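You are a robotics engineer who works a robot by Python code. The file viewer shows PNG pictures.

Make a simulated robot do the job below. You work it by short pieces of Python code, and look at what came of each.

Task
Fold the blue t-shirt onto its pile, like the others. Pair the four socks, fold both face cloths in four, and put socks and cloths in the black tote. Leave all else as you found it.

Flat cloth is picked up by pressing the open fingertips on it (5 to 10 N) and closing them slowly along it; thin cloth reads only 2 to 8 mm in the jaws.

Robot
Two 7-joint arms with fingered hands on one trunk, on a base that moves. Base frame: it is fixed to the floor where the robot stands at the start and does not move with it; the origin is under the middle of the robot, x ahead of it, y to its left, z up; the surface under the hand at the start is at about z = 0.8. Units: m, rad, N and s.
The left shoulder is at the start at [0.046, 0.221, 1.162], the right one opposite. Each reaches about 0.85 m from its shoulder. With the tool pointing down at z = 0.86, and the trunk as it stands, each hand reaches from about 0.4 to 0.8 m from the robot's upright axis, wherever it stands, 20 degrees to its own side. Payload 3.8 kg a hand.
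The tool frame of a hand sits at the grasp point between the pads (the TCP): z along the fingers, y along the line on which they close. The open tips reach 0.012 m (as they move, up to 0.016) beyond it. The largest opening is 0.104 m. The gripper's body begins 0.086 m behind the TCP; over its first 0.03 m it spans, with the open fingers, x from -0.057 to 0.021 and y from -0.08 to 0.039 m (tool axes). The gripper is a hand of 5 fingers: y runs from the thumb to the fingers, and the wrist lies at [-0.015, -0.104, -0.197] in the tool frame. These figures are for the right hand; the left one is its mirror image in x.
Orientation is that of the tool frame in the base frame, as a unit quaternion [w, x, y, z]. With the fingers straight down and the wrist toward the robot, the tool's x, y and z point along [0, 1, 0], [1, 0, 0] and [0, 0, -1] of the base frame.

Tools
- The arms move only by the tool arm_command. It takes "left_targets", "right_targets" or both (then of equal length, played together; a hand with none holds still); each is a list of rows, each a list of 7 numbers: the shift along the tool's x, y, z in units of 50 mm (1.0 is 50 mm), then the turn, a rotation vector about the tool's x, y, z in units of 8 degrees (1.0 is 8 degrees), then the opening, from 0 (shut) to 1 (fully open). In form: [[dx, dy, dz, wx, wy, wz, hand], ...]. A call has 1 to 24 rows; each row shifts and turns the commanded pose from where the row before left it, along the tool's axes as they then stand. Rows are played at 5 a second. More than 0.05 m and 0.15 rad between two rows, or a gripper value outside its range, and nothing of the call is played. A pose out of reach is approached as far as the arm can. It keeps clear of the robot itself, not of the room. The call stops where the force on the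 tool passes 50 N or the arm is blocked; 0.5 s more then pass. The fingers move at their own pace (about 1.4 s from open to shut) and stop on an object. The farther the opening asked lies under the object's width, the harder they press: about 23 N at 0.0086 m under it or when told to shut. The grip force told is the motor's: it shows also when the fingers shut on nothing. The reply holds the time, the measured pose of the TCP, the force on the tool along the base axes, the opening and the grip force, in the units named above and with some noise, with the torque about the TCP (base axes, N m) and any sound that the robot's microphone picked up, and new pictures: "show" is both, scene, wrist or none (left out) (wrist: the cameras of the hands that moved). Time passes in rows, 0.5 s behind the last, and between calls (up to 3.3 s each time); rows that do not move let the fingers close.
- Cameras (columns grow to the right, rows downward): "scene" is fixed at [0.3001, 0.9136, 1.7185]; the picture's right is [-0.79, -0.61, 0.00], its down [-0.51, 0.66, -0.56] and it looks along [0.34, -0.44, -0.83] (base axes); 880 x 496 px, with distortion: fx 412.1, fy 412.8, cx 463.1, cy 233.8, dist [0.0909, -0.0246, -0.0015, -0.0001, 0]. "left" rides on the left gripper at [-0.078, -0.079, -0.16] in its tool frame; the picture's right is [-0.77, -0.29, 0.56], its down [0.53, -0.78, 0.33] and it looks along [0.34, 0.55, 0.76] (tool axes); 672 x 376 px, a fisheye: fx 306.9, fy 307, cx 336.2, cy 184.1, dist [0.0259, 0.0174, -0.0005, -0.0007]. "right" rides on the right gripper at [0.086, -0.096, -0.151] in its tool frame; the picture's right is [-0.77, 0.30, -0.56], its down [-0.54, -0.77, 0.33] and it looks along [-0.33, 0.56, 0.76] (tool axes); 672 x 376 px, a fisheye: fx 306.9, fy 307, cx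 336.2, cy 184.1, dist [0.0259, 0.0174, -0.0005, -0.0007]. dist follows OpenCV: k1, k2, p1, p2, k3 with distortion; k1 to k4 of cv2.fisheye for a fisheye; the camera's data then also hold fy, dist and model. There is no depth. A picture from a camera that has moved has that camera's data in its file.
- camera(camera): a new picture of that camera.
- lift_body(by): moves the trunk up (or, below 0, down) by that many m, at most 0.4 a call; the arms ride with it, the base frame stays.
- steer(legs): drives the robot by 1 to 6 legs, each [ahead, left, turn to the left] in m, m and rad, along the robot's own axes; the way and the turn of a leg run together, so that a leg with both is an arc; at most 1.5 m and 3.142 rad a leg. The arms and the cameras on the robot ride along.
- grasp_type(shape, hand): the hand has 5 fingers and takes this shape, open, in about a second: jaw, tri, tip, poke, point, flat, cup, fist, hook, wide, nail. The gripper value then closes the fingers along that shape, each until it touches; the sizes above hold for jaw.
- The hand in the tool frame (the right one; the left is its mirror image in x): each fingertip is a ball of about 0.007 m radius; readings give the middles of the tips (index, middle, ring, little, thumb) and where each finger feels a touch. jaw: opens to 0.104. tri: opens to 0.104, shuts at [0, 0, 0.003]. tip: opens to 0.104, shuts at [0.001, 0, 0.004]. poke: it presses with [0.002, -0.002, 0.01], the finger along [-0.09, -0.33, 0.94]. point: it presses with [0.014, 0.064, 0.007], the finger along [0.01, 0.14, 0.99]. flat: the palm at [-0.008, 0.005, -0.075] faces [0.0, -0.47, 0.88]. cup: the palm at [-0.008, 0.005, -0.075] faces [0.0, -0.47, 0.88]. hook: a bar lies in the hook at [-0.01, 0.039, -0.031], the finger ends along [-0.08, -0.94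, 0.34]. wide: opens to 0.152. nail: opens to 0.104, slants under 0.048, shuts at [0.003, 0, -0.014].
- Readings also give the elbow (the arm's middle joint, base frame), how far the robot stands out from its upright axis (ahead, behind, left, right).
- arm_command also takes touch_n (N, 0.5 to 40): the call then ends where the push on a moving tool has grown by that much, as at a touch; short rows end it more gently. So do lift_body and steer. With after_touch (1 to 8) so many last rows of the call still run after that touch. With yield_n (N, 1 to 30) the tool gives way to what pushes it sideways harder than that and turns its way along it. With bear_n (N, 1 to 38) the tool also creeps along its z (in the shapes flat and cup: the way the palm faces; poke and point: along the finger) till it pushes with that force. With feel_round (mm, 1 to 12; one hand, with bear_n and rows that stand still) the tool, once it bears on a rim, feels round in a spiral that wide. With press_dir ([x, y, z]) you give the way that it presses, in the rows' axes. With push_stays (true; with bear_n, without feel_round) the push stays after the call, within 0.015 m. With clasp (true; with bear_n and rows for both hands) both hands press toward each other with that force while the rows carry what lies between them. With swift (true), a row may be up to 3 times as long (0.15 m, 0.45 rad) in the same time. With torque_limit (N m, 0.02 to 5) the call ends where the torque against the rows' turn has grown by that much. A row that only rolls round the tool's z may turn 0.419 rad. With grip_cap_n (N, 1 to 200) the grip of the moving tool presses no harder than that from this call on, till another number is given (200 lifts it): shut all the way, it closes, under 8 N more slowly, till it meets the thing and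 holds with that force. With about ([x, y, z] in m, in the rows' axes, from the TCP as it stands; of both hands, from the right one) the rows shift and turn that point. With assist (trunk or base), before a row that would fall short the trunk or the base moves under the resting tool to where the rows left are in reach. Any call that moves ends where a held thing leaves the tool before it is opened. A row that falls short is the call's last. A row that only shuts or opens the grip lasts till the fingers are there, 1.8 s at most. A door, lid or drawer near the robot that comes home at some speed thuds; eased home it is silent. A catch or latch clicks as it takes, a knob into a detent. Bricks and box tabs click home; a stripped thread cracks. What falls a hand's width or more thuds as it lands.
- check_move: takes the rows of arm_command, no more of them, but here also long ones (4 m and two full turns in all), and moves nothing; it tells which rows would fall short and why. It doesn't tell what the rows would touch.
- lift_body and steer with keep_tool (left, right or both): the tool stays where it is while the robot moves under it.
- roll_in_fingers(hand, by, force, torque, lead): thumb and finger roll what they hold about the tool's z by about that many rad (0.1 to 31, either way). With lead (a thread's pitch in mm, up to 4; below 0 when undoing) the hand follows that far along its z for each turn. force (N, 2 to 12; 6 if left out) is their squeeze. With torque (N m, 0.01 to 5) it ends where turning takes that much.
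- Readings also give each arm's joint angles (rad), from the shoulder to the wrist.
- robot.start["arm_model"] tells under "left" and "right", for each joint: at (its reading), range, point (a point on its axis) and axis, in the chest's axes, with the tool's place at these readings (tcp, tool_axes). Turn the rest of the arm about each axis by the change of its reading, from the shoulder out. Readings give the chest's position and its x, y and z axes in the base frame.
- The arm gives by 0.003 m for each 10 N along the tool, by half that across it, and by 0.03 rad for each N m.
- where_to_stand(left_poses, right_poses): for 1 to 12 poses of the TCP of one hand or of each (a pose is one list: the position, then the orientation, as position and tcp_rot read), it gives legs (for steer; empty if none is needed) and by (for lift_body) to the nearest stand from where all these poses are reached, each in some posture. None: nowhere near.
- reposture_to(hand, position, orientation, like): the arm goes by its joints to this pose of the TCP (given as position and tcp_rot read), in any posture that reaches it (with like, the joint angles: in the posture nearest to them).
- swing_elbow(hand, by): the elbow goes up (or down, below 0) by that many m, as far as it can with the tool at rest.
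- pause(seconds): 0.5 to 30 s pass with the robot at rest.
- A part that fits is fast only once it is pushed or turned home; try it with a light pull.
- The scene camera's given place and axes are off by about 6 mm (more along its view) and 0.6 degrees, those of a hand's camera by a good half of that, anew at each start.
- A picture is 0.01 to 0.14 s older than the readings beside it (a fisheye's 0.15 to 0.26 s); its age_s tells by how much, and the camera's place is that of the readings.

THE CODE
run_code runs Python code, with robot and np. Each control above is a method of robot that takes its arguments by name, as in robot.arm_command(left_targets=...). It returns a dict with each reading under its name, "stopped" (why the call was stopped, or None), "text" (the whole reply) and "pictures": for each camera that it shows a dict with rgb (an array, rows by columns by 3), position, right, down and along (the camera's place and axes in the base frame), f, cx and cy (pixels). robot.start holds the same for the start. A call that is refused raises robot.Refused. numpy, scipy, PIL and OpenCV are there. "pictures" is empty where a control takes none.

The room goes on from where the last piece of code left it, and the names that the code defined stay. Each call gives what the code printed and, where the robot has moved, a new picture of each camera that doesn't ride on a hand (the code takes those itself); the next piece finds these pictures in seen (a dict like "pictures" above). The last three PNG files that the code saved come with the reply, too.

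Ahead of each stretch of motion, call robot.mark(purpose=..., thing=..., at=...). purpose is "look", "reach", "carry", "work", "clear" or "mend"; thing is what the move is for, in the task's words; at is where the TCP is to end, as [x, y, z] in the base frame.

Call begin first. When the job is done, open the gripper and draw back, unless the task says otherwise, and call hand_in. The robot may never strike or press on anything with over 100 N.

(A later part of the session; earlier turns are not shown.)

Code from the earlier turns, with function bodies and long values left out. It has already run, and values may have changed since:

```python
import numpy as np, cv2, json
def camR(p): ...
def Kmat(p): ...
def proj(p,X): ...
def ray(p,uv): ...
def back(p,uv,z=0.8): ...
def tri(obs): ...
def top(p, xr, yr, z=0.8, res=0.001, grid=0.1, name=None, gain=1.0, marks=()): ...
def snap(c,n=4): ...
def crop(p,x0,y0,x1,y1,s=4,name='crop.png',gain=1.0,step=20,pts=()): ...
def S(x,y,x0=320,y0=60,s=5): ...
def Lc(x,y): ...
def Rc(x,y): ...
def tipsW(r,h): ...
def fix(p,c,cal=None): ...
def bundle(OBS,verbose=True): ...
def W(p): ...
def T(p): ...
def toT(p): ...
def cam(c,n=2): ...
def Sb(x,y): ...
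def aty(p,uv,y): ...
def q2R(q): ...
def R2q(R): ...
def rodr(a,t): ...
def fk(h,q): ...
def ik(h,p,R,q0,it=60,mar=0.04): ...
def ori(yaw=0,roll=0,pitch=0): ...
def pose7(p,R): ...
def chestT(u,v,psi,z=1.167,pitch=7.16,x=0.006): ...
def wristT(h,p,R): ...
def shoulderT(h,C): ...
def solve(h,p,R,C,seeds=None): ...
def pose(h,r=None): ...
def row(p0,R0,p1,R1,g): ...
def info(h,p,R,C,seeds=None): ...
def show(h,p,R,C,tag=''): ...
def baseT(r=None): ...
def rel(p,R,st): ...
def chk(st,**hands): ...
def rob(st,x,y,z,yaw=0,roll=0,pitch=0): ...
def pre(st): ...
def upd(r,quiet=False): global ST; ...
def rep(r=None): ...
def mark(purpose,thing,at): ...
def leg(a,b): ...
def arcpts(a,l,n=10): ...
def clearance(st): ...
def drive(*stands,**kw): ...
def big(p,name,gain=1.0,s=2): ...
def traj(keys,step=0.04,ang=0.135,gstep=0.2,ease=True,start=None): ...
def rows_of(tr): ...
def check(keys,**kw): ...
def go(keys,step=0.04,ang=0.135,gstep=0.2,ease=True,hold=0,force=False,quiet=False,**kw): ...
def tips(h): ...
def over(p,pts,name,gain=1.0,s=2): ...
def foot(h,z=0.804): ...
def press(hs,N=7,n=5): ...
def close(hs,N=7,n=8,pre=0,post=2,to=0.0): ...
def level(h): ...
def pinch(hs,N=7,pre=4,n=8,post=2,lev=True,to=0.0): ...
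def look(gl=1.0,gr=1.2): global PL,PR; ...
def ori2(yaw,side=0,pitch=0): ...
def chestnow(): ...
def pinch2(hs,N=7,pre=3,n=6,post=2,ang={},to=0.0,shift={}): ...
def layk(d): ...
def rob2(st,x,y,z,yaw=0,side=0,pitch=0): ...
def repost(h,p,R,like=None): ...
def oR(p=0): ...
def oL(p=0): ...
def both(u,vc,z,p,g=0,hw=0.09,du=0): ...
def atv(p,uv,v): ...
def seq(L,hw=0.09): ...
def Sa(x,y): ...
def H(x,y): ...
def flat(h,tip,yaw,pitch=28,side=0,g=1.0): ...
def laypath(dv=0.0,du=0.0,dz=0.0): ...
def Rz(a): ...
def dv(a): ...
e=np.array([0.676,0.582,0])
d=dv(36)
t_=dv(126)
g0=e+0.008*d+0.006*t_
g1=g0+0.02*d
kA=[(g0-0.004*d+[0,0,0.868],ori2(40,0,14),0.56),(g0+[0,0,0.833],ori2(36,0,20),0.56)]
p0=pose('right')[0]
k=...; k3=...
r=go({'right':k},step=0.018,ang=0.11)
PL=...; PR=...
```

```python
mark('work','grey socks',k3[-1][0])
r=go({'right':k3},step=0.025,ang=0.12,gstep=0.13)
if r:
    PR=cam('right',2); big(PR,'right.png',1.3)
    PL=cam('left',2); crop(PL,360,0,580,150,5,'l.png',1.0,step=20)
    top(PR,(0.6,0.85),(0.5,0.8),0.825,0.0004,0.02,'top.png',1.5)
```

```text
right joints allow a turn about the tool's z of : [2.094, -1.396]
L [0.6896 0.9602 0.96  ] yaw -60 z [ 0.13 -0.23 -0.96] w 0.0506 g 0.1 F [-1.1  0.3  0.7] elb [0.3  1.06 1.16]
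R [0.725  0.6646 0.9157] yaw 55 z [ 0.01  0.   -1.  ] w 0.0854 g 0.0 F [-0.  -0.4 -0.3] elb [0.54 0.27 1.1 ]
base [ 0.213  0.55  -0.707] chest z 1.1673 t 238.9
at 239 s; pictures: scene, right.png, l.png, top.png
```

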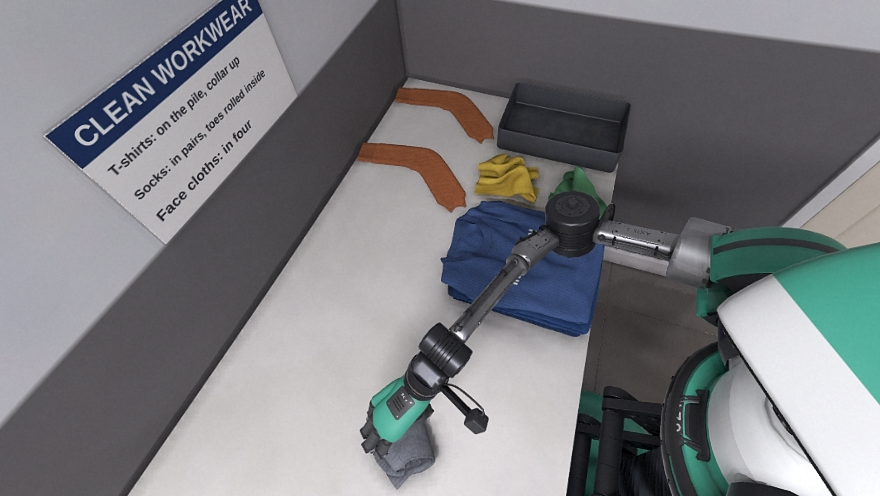

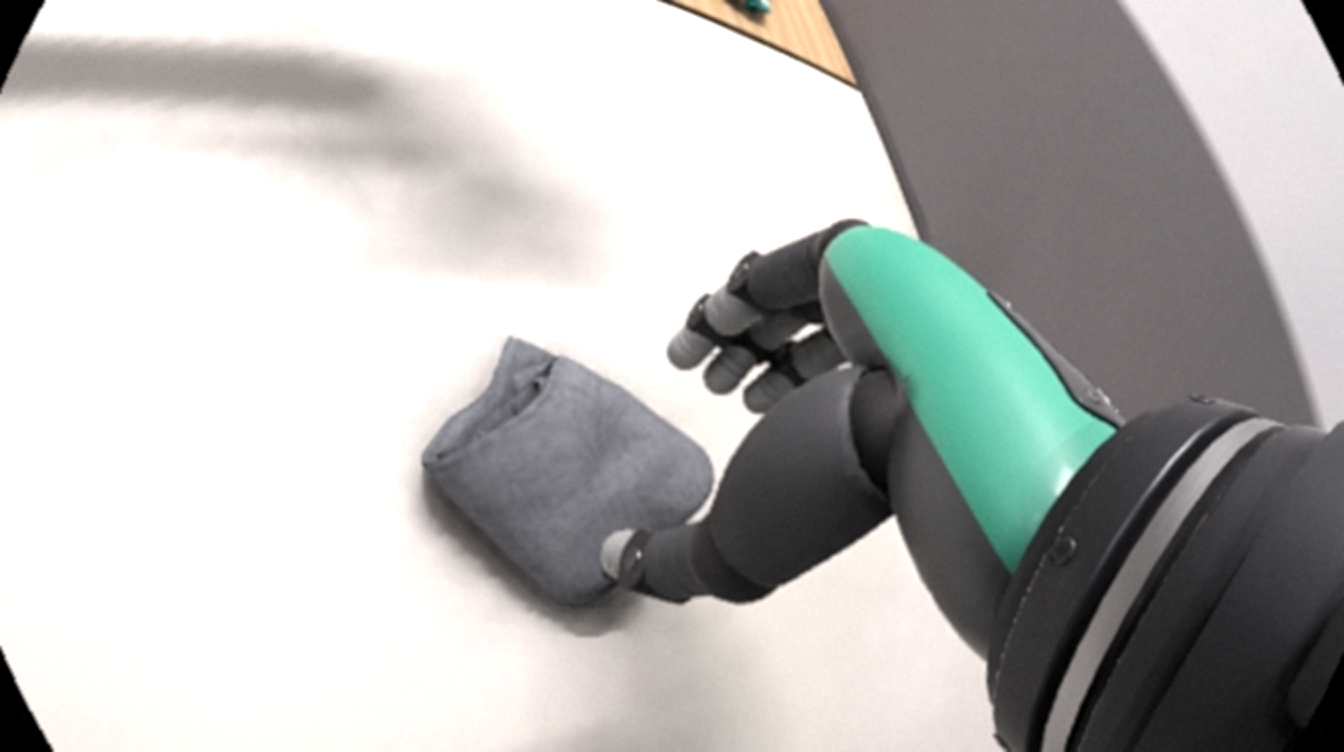

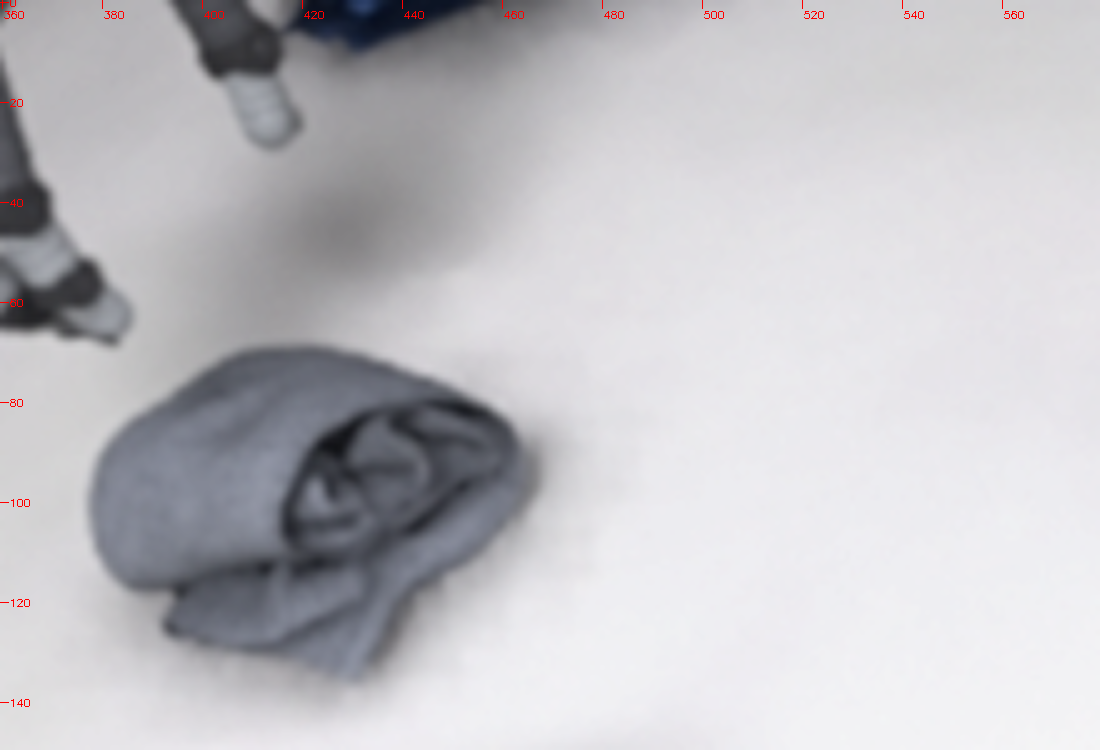

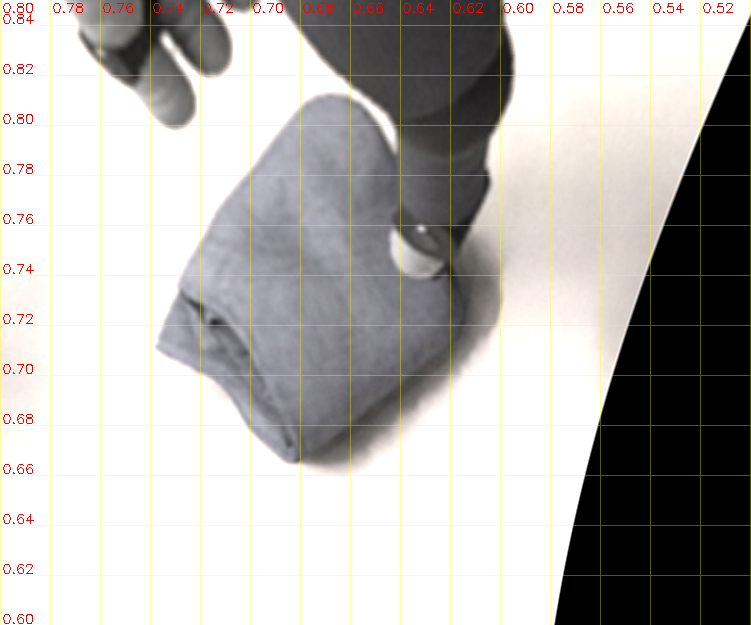

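```python
k=[((0.725,0.682,0.87),ori2(49,0,1),1.0),((0.725,0.6826,0.818),ori2(48,0,1),1.0)]
mark('reach','grey socks',k[-1][0])
r=go({'right':k},step=0.025,quiet=True)
PR=cam('right',2); big(PR,'right0.png',1.3)
print(tips('right').round(3))
k=[((0.725,0.6826,0.818),ori2(48,0,1),0.28)]
r=go({'right':k},gstep=0.1,hold=1)
PR=cam('right',2); big(PR,'right.png',1.3)
PL=cam('left',2); crop(PL,360,0,580,150,5,'l.png',1.0,step=20)
```

```text
[[0.758 0.729 0.815]
 [0.772 0.719 0.815]
 [0.785 0.709 0.818]
 [0.794 0.696 0.837]
 [0.684 0.637 0.814]]
   right joints allow a turn about the tool's z of : [1.745, -1.222]
L [0.6896 0.9603 0.9601] yaw -60 z [ 0.13 -0.23 -0.96] w 0.0506 g 0.0 F [-0.9 -0.2  1.2] elb [0.3  1.06 1.16]
R [0.7253 0.6824 0.8185] yaw 48 z [ 0.01  0.01 -1.  ] w 0.0221 g 1.1 F [-0.3  0.  -0.3] elb [0.53 0.29 1.05]
base [ 0.213  0.55  -0.707] chest z 1.1673 t 244.2
at 244 s; pictures: scene, right0.png, right.png, l.png
```

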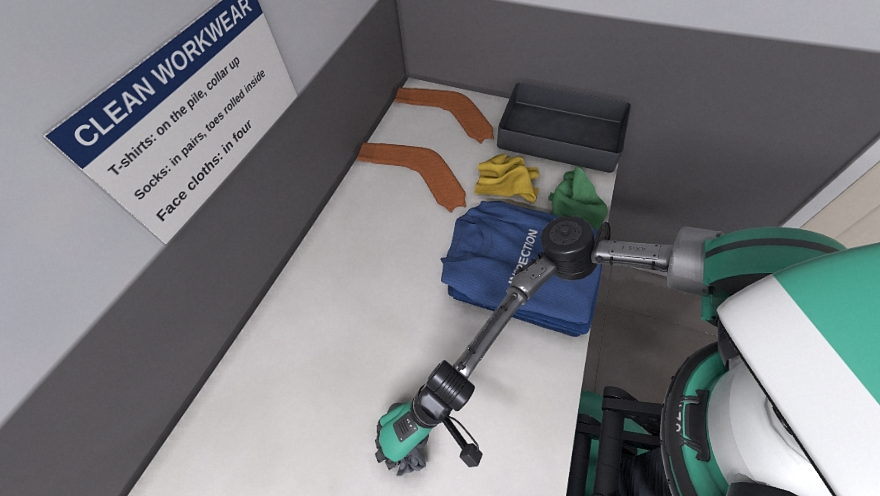

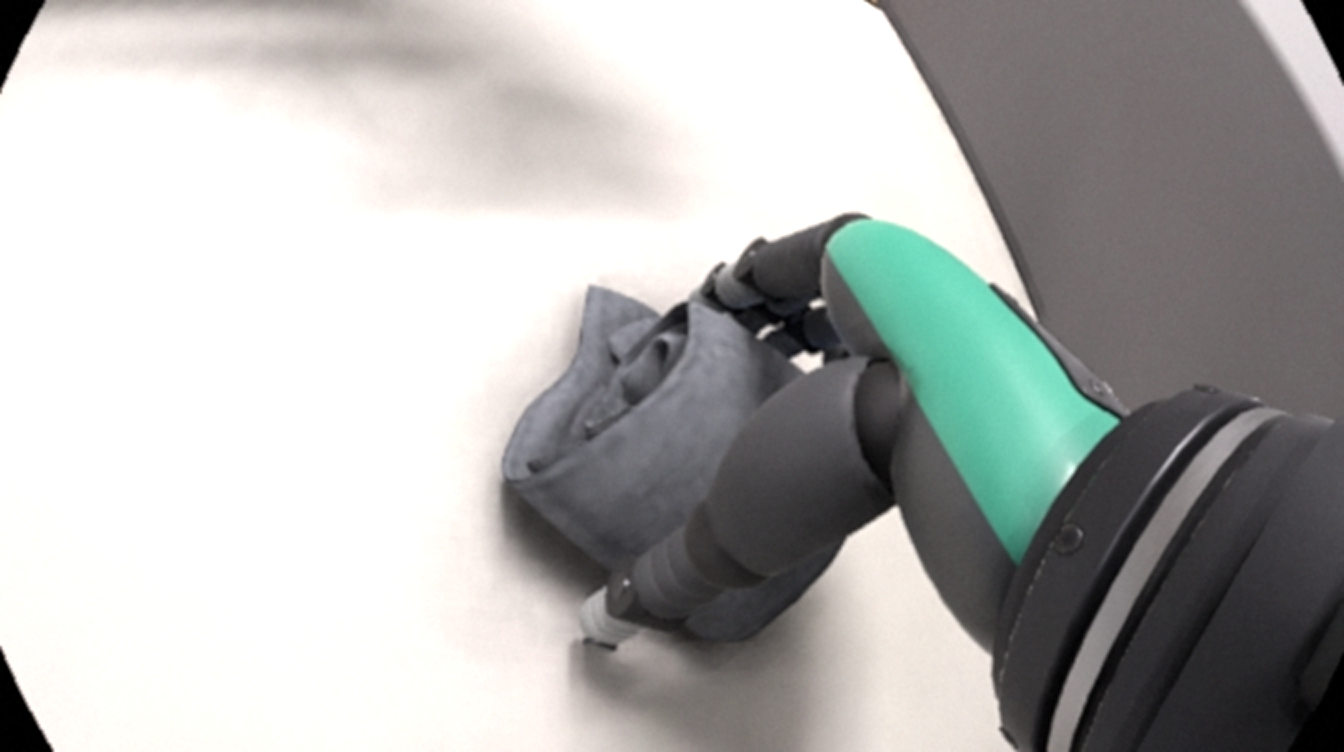

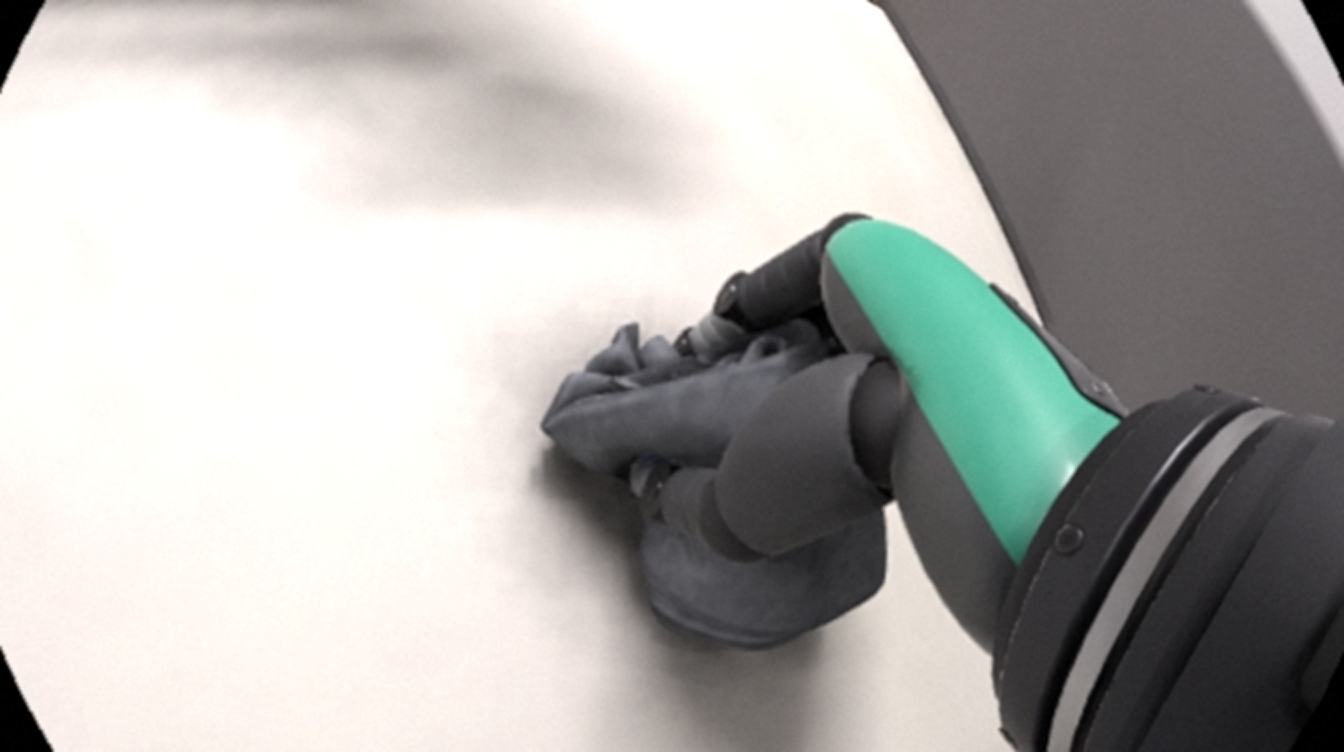

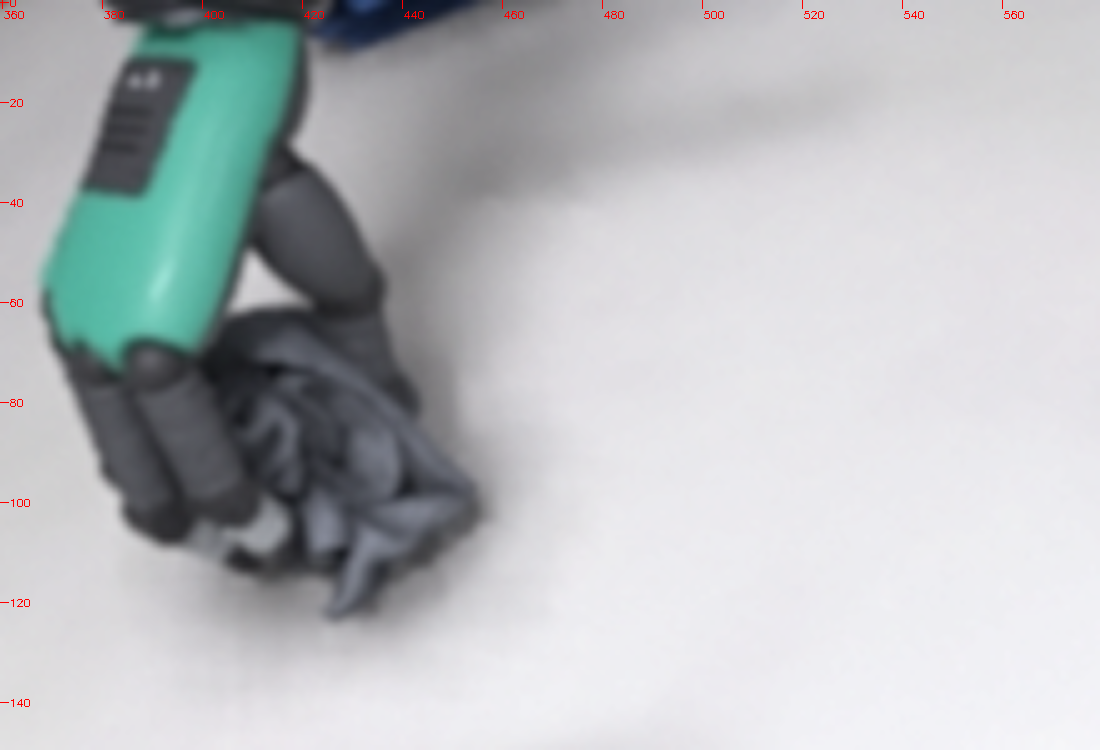

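```python
kR=[((0.725,0.6826,0.875),ori2(46,0,2),0.28),((0.79,0.53,0.93),ori2(12,0,6),0.28),((0.875,0.33,0.92),ori2(-30,0,6),0.28)]
kL=[((0.70,0.955,0.965),ori2(-58,0,15),0.5),((0.75,0.87,0.96),ori2(-50,0,12),0.48),((0.81,0.74,0.95),ori2(-43,0,8),0.45)]
mark('carry','grey socks',(0.885,-0.09,0.82))
r=go({'right':kR,'left':kL},step=0.045)
if r:
    PR=cam('right',2); big(PR,'right.png',1.3)
    PL=cam('left',2); big(PL,'left.png',1.1)
```

```text
left joints allow a turn about the tool's z of : [1.745, -3.491]
   right joints allow a turn about the tool's z of : [1.222, -1.92]
L [0.8107 0.7398 0.9498] yaw -43 z [ 0.1  -0.1  -0.99] w 0.0472 g 0.0 F [-0.5 -0.5  0.7] elb [0.44 1.   1.12]
R [0.8741 0.3293 0.9187] yaw -30 z [ 0.09 -0.04 -0.99] w 0.0214 g 0.5 F [-0.6  0.2 -0.2] elb [0.5  0.17 1.1 ]
base [ 0.213  0.55  -0.707] chest z 1.1677 t 247.3
at 248 s; pictures: scene, right.png, left.png
```

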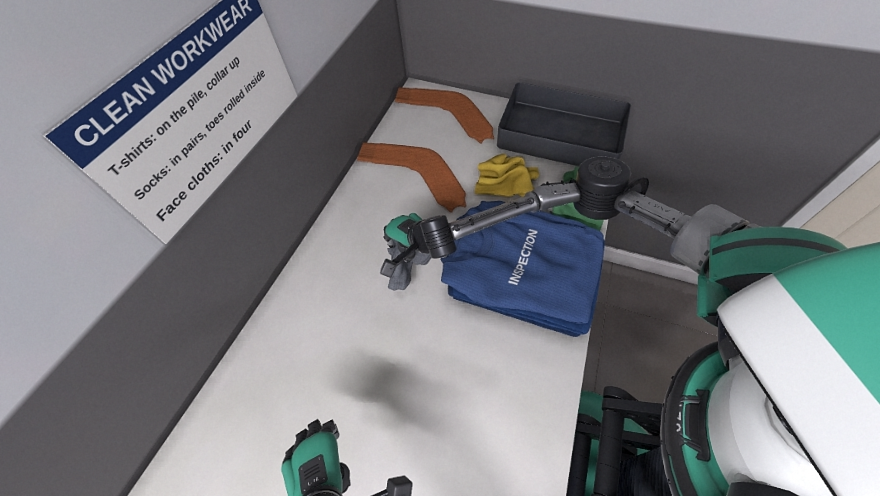

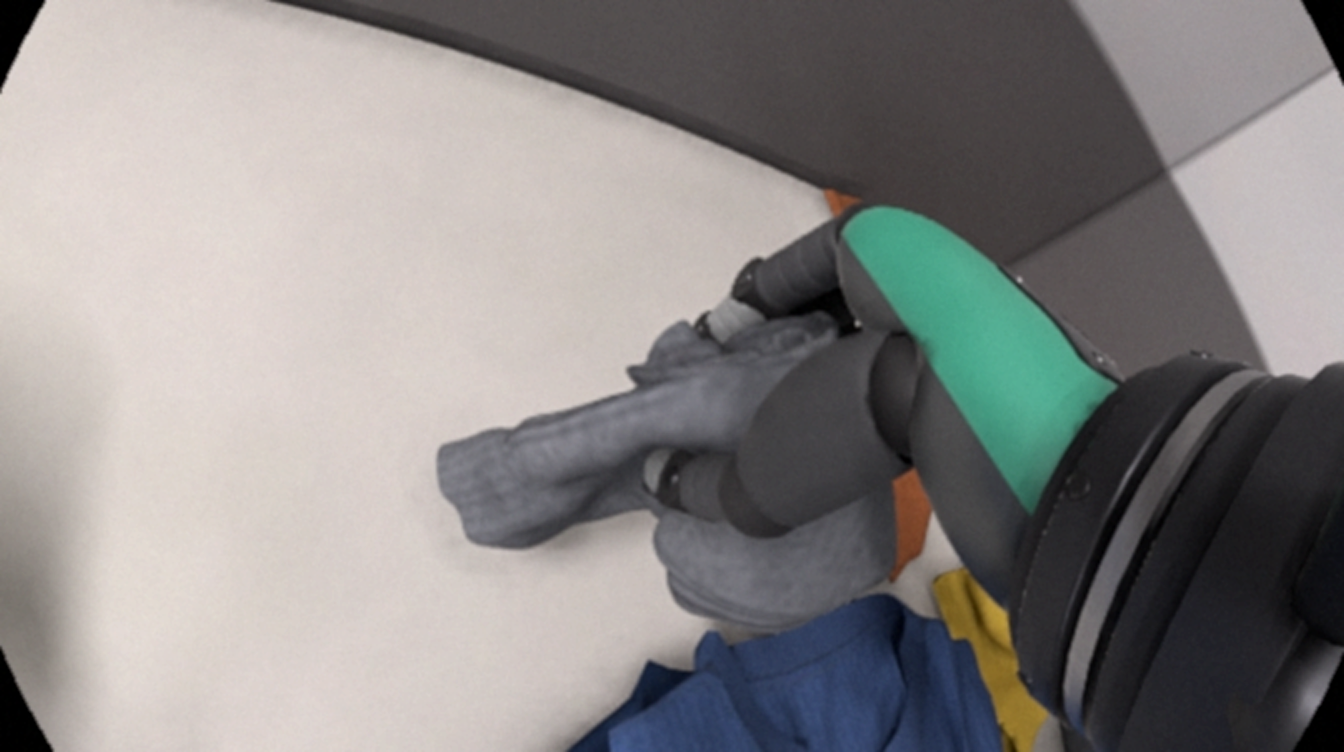

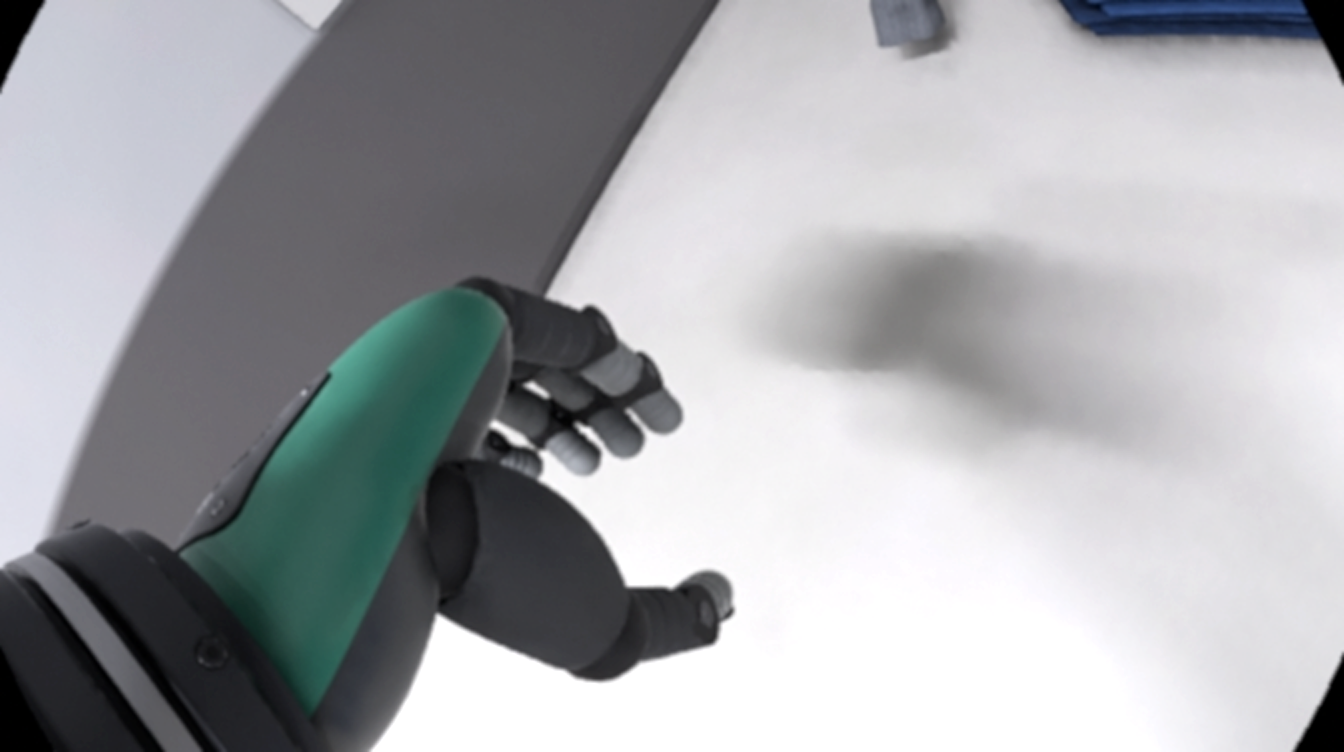

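```python
mark('carry','grey socks',(0.885,-0.09,0.92))
r=drive((0.212,0.125,0))
PR=cam('right',2); big(PR,'right.png',1.3)
PS=cam('scene',4); crop(PS,340,70,560,230,5,'sc.png',1.2)
```

```text
L [0.8069 0.339  0.9499] yaw -42 z [ 0.1  -0.1  -0.99] w 0.0472 g 0.0 F [-1.2 -0.   0.6] elb [0.43 0.6  1.12]
R [ 0.8763 -0.0702  0.9189] yaw -29 z [ 0.09 -0.05 -0.99] w 0.0214 g 0.5 F [ 0.   0.  -0.5] elb [ 0.5  -0.23  1.1 ]
base [0.213 0.141 0.152] chest z 1.1676 t 262.7
at 263 s; pictures: scene, right.png, sc.png
```

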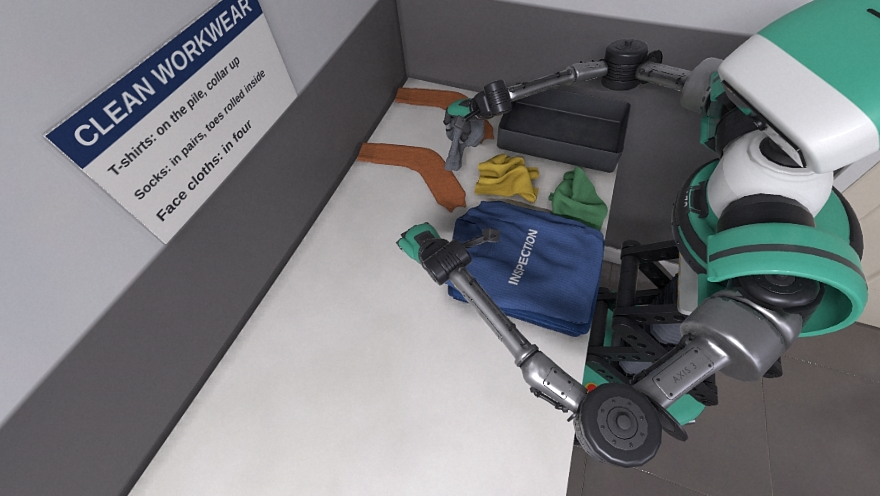

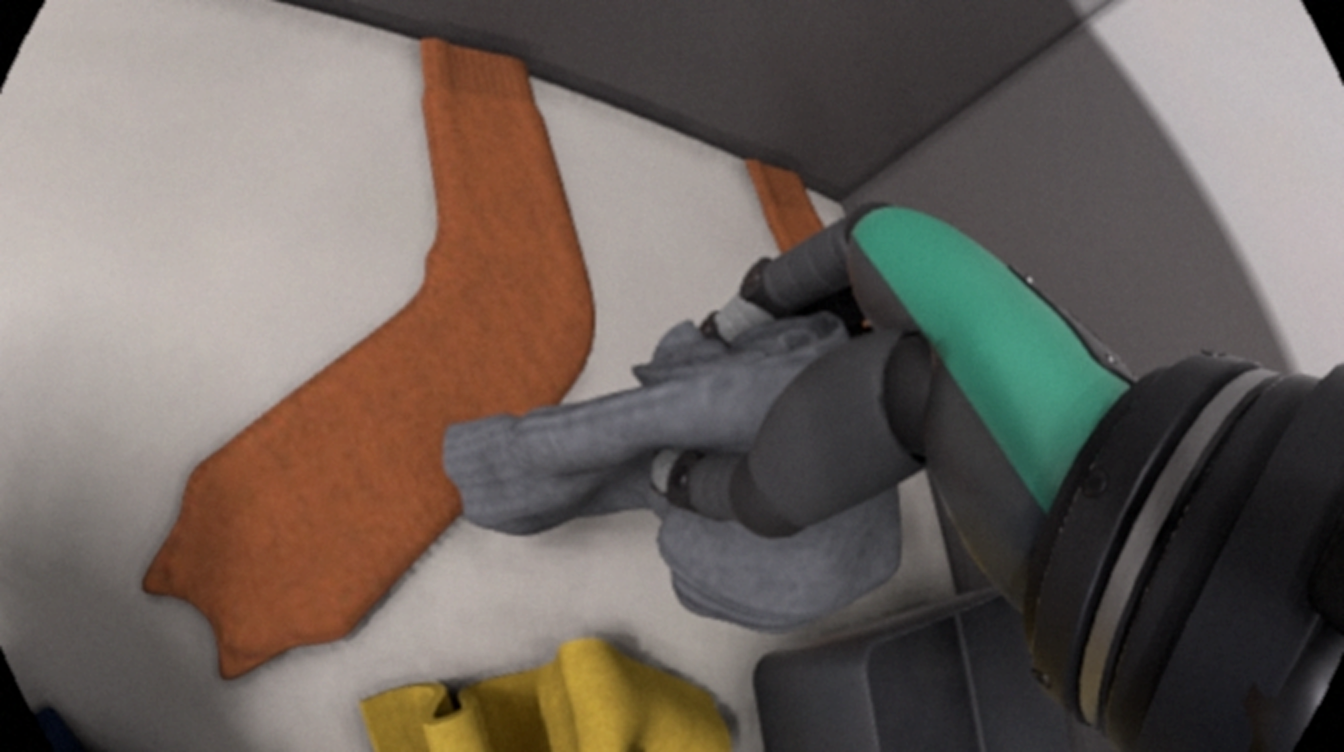

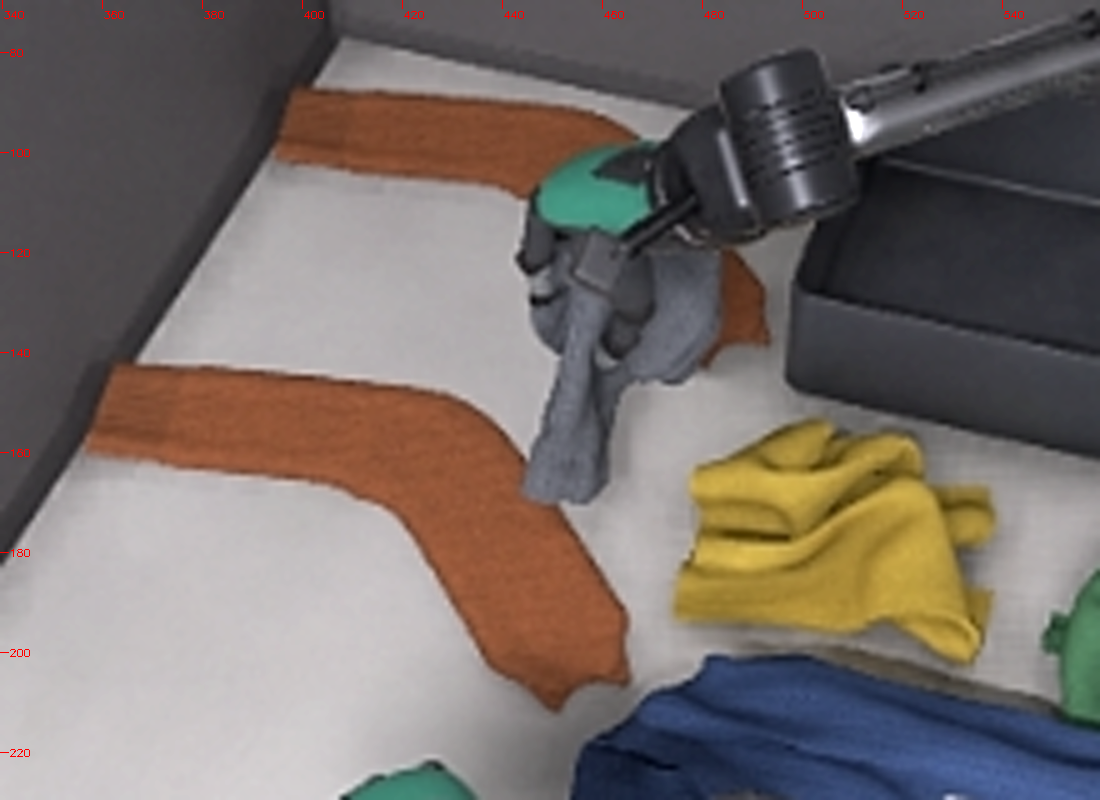

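```python
PL=cam('left',4); big(PL,'left.png',1.1)
print(tri([(PS,(445,168)),(PR,(224,216))]), tri([(PS,(459,169)),(PR,(250,264))]))
PR=cam('right',5); crop(PR,200,130,470,330,4,'r.png',1.7)
crop(PS,430,110,500,180,12,'sc.png',1.5,step=10)
```

```text
(array([ 0.89580802, -0.00884573,  0.84585906]), [0.4658263784365187, 1.7485950883853734]) (array([ 0.86209531, -0.03415076,  0.82783697]), [0.34354442627616094, 1.2420064050587833])
at 263 s; pictures: left.png, r.png, sc.png
```

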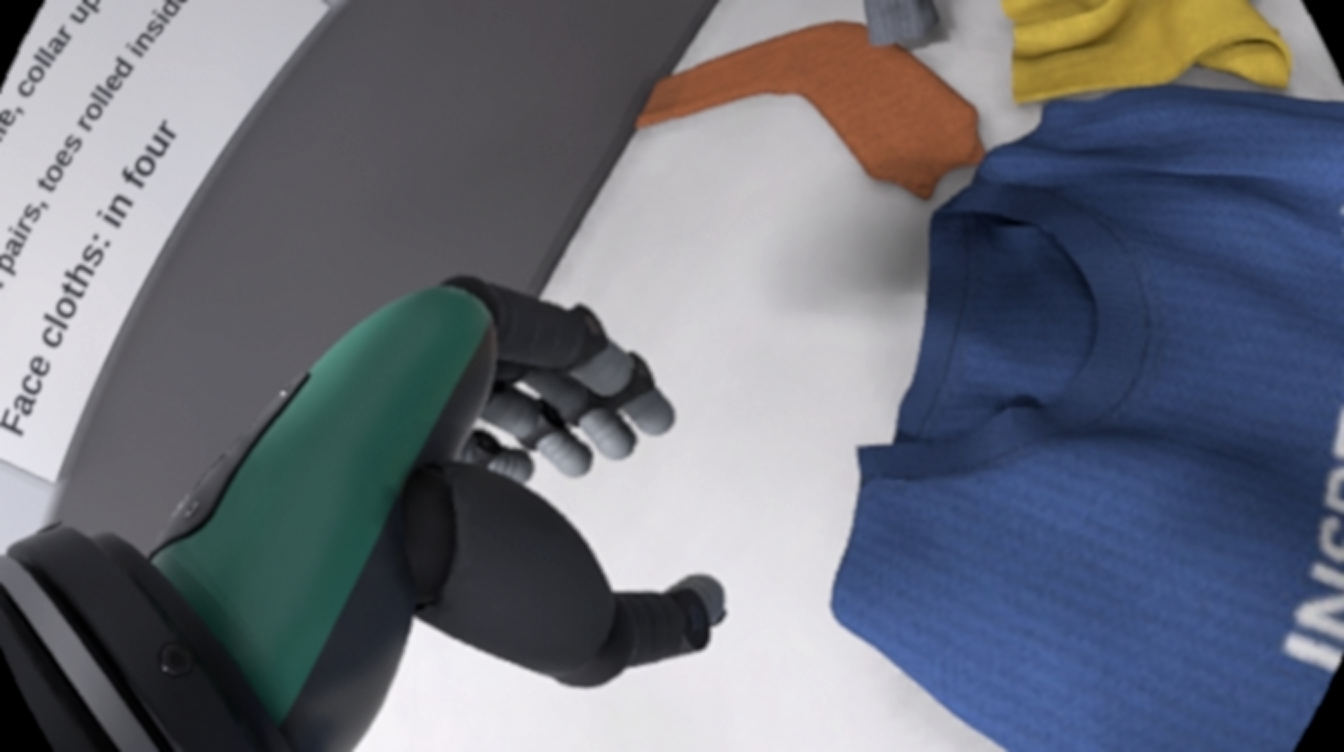

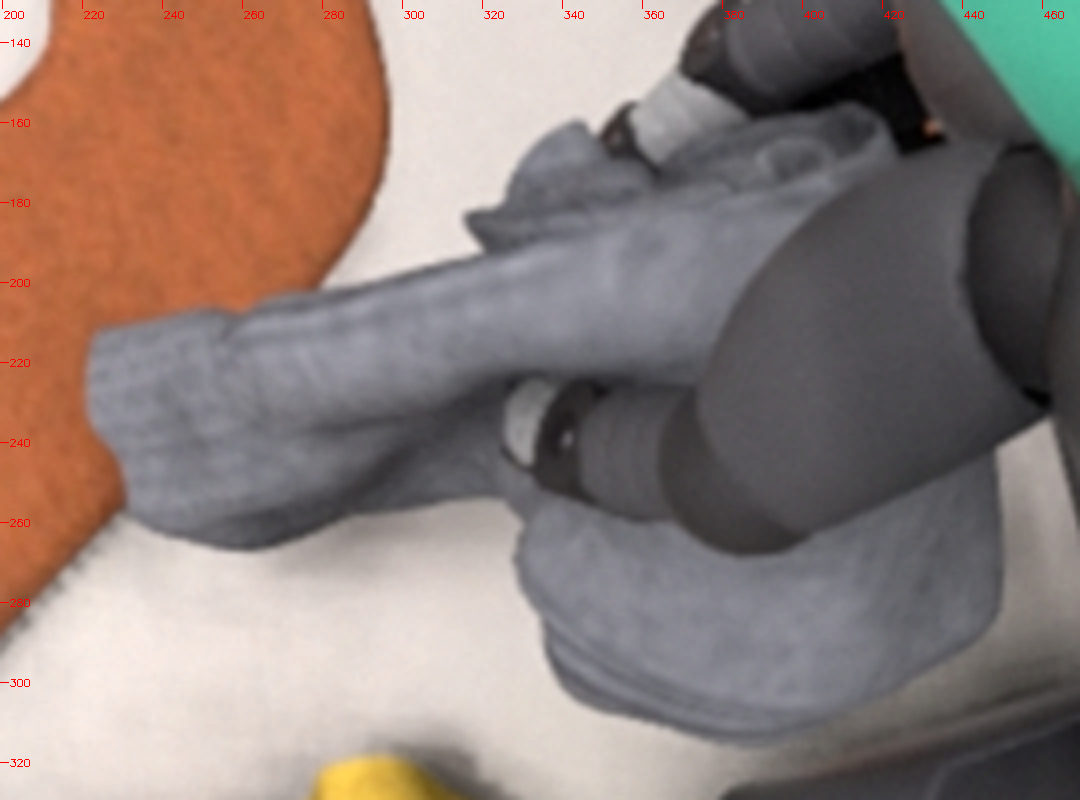

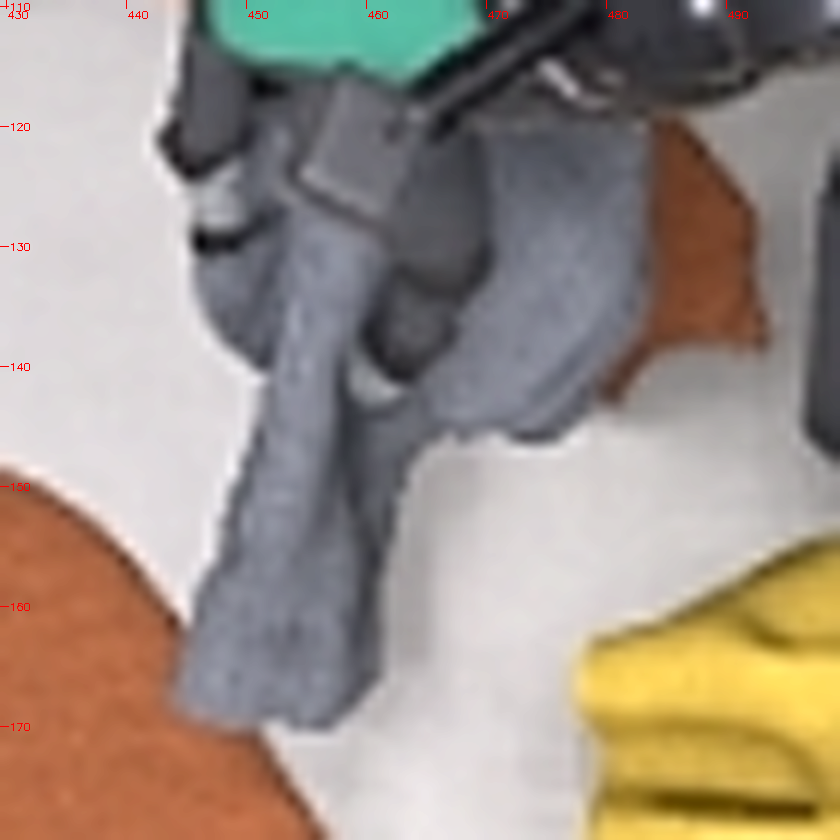

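```python
print([back(PR,uv,0.803).round(3) for uv in [(72,292),(112,338)]])
o1=np.array([0.866,0.0516,0.82])
kL=[((0.85,0.14,0.92),ori2(-43,0,4),0.45),(o1+[0,0.005,0.04],ori2(-43,0,2),0.45),(o1+[0,0,0.002],ori2(-43,0,1.5),0.45)]
kR=[((0.90,-0.17,0.935),ori2(-30,0,12),0.28),((0.925,-0.22,0.94),ori2(-30,0,18),0.28),((0.93,-0.23,0.94),ori2(-30,0,20),0.28)]
mark('reach','orange sock',o1)
r=go({'left':kL,'right':kR},step=0.04)
if r:
    PL=cam('left',2); big(PL,'left.png',1.1); print(tips('left').round(3))
```

```text
[array([0.839, 0.105, 0.803]), array([0.807, 0.075, 0.803])]
   left joints allow a turn about the tool's z of : [0.175, -1.047]
   right joints allow a turn about the tool's z of : [1.222, -1.571]
L [0.8653 0.0509 0.8219] yaw -43 z [ 0.02 -0.02 -1.  ] w 0.0472 g 0.1 F [-0.8 -0.1  0.9] elb [0.54 0.33 1.08]
R [ 0.9301 -0.2307  0.9396] yaw -30 z [ 0.29 -0.17 -0.94] w 0.0214 g 0.6 F [-0.4  0.3 -0.2] elb [ 0.47 -0.28  1.11]
base [0.213 0.141 0.152] chest z 1.1671 t 265.2
[[0.882 0.025 0.819]
 [0.895 0.037 0.819]
 [0.907 0.05  0.823]
 [0.918 0.06  0.835]
 [0.843 0.072 0.818]]
at 265 s; pictures: scene, left.png
```

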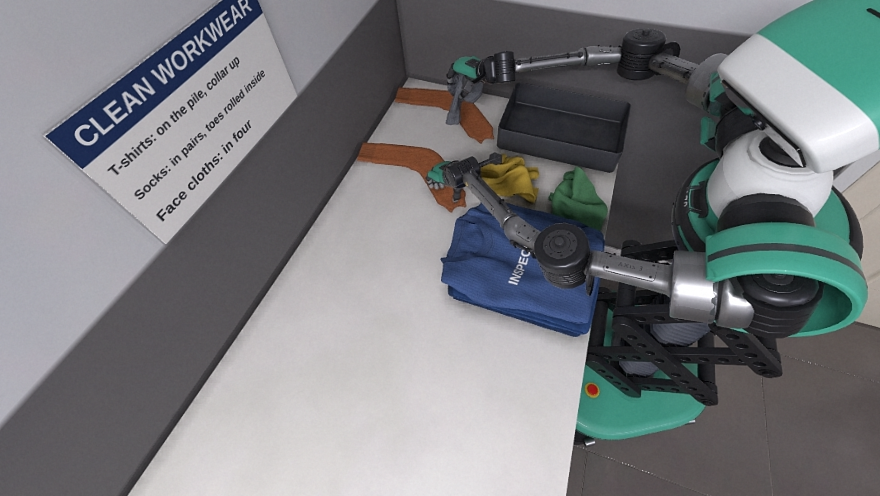

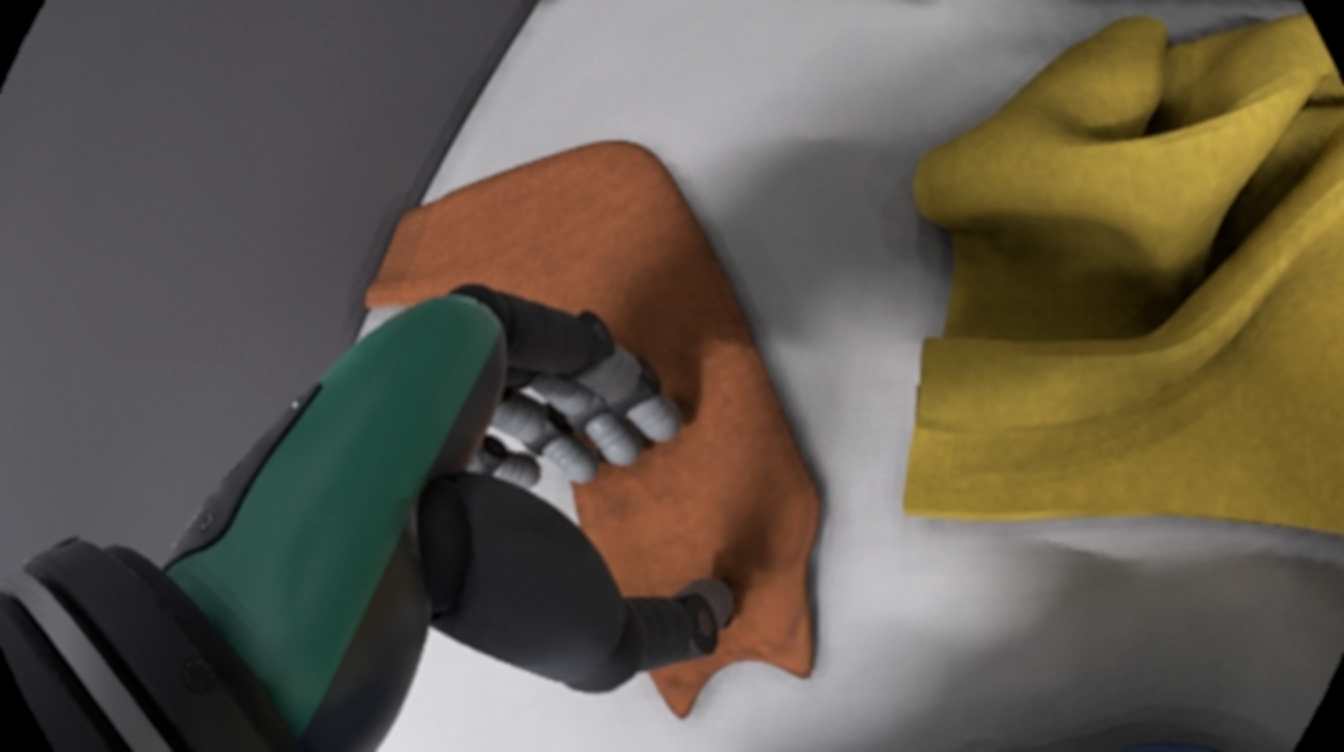

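```python
PLy1=PL
mark('reach','orange sock',o1)
r=pinch2(['left'],N=7,pre=5,n=6,post=3)
kL=[((0.866,0.075,0.85),ori2(-48,5,8),0),((0.885,0.20,0.872),ori2(-68,14,15),0),((0.89,0.40,0.872),ori2(-86,20,15),0)]
kR=[((0.93,-0.23,0.94),ori2(-30,0,20),0.28),((0.935,-0.20,0.935),ori2(-26,0,22),0.28),((0.95,-0.12,0.925),ori2(-20,0,25),0.28)]
mark('carry','orange sock',kL[-1][0])
r=go({'left':kL,'right':kR},step=0.03)
if r:
    PR=cam('right',2); big(PR,'right.png',1.3)
    PS=cam('scene',4); crop(PS,320,70,560,330,4,'sc.png',1.2)
```

```text
left_mean force : [-0.65, 0.0, 6.0]
   right_mean force : [-0.25, 0.09, -0.56]
   left joints allow a turn about the tool's z of : [0.175, -1.047]
L [0.8663 0.0505 0.818 ] yaw -43 z [ 0.03 -0.02 -1.  ] w 0.0061 g 23.4 F [-1.   0.1  7.6] elb [0.54 0.33 1.07]
R [ 0.9288 -0.2307  0.9402] yaw -30 z [ 0.3  -0.17 -0.94] w 0.0214 g 0.6 F [-0.4  0.  -0.5] elb [ 0.47 -0.28  1.11]
base [0.213 0.141 0.152] chest z 1.1674 t 269.6
   left joints allow a turn about the tool's z of : [0.0, -0.873]
   right joints allow a turn about the tool's z of : [1.222, -0.698]
L [0.8887 0.3999 0.8686] yaw -86 z [ 0.35 -0.21 -0.91] w 0.0014 g 23.0 F [-1.5 -0.5  1.7] elb [0.5  0.5  1.07]
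R [ 0.9511 -0.1204  0.9246] yaw -20 z [ 0.4  -0.15 -0.91] w 0.0214 g 0.2 F [-0.1  0.  -0.5] elb [ 0.5  -0.24  1.09]
base [0.213 0.141 0.152] chest z 1.1677 t 273.2
at 273 s; pictures: scene, right.png, sc.png
```

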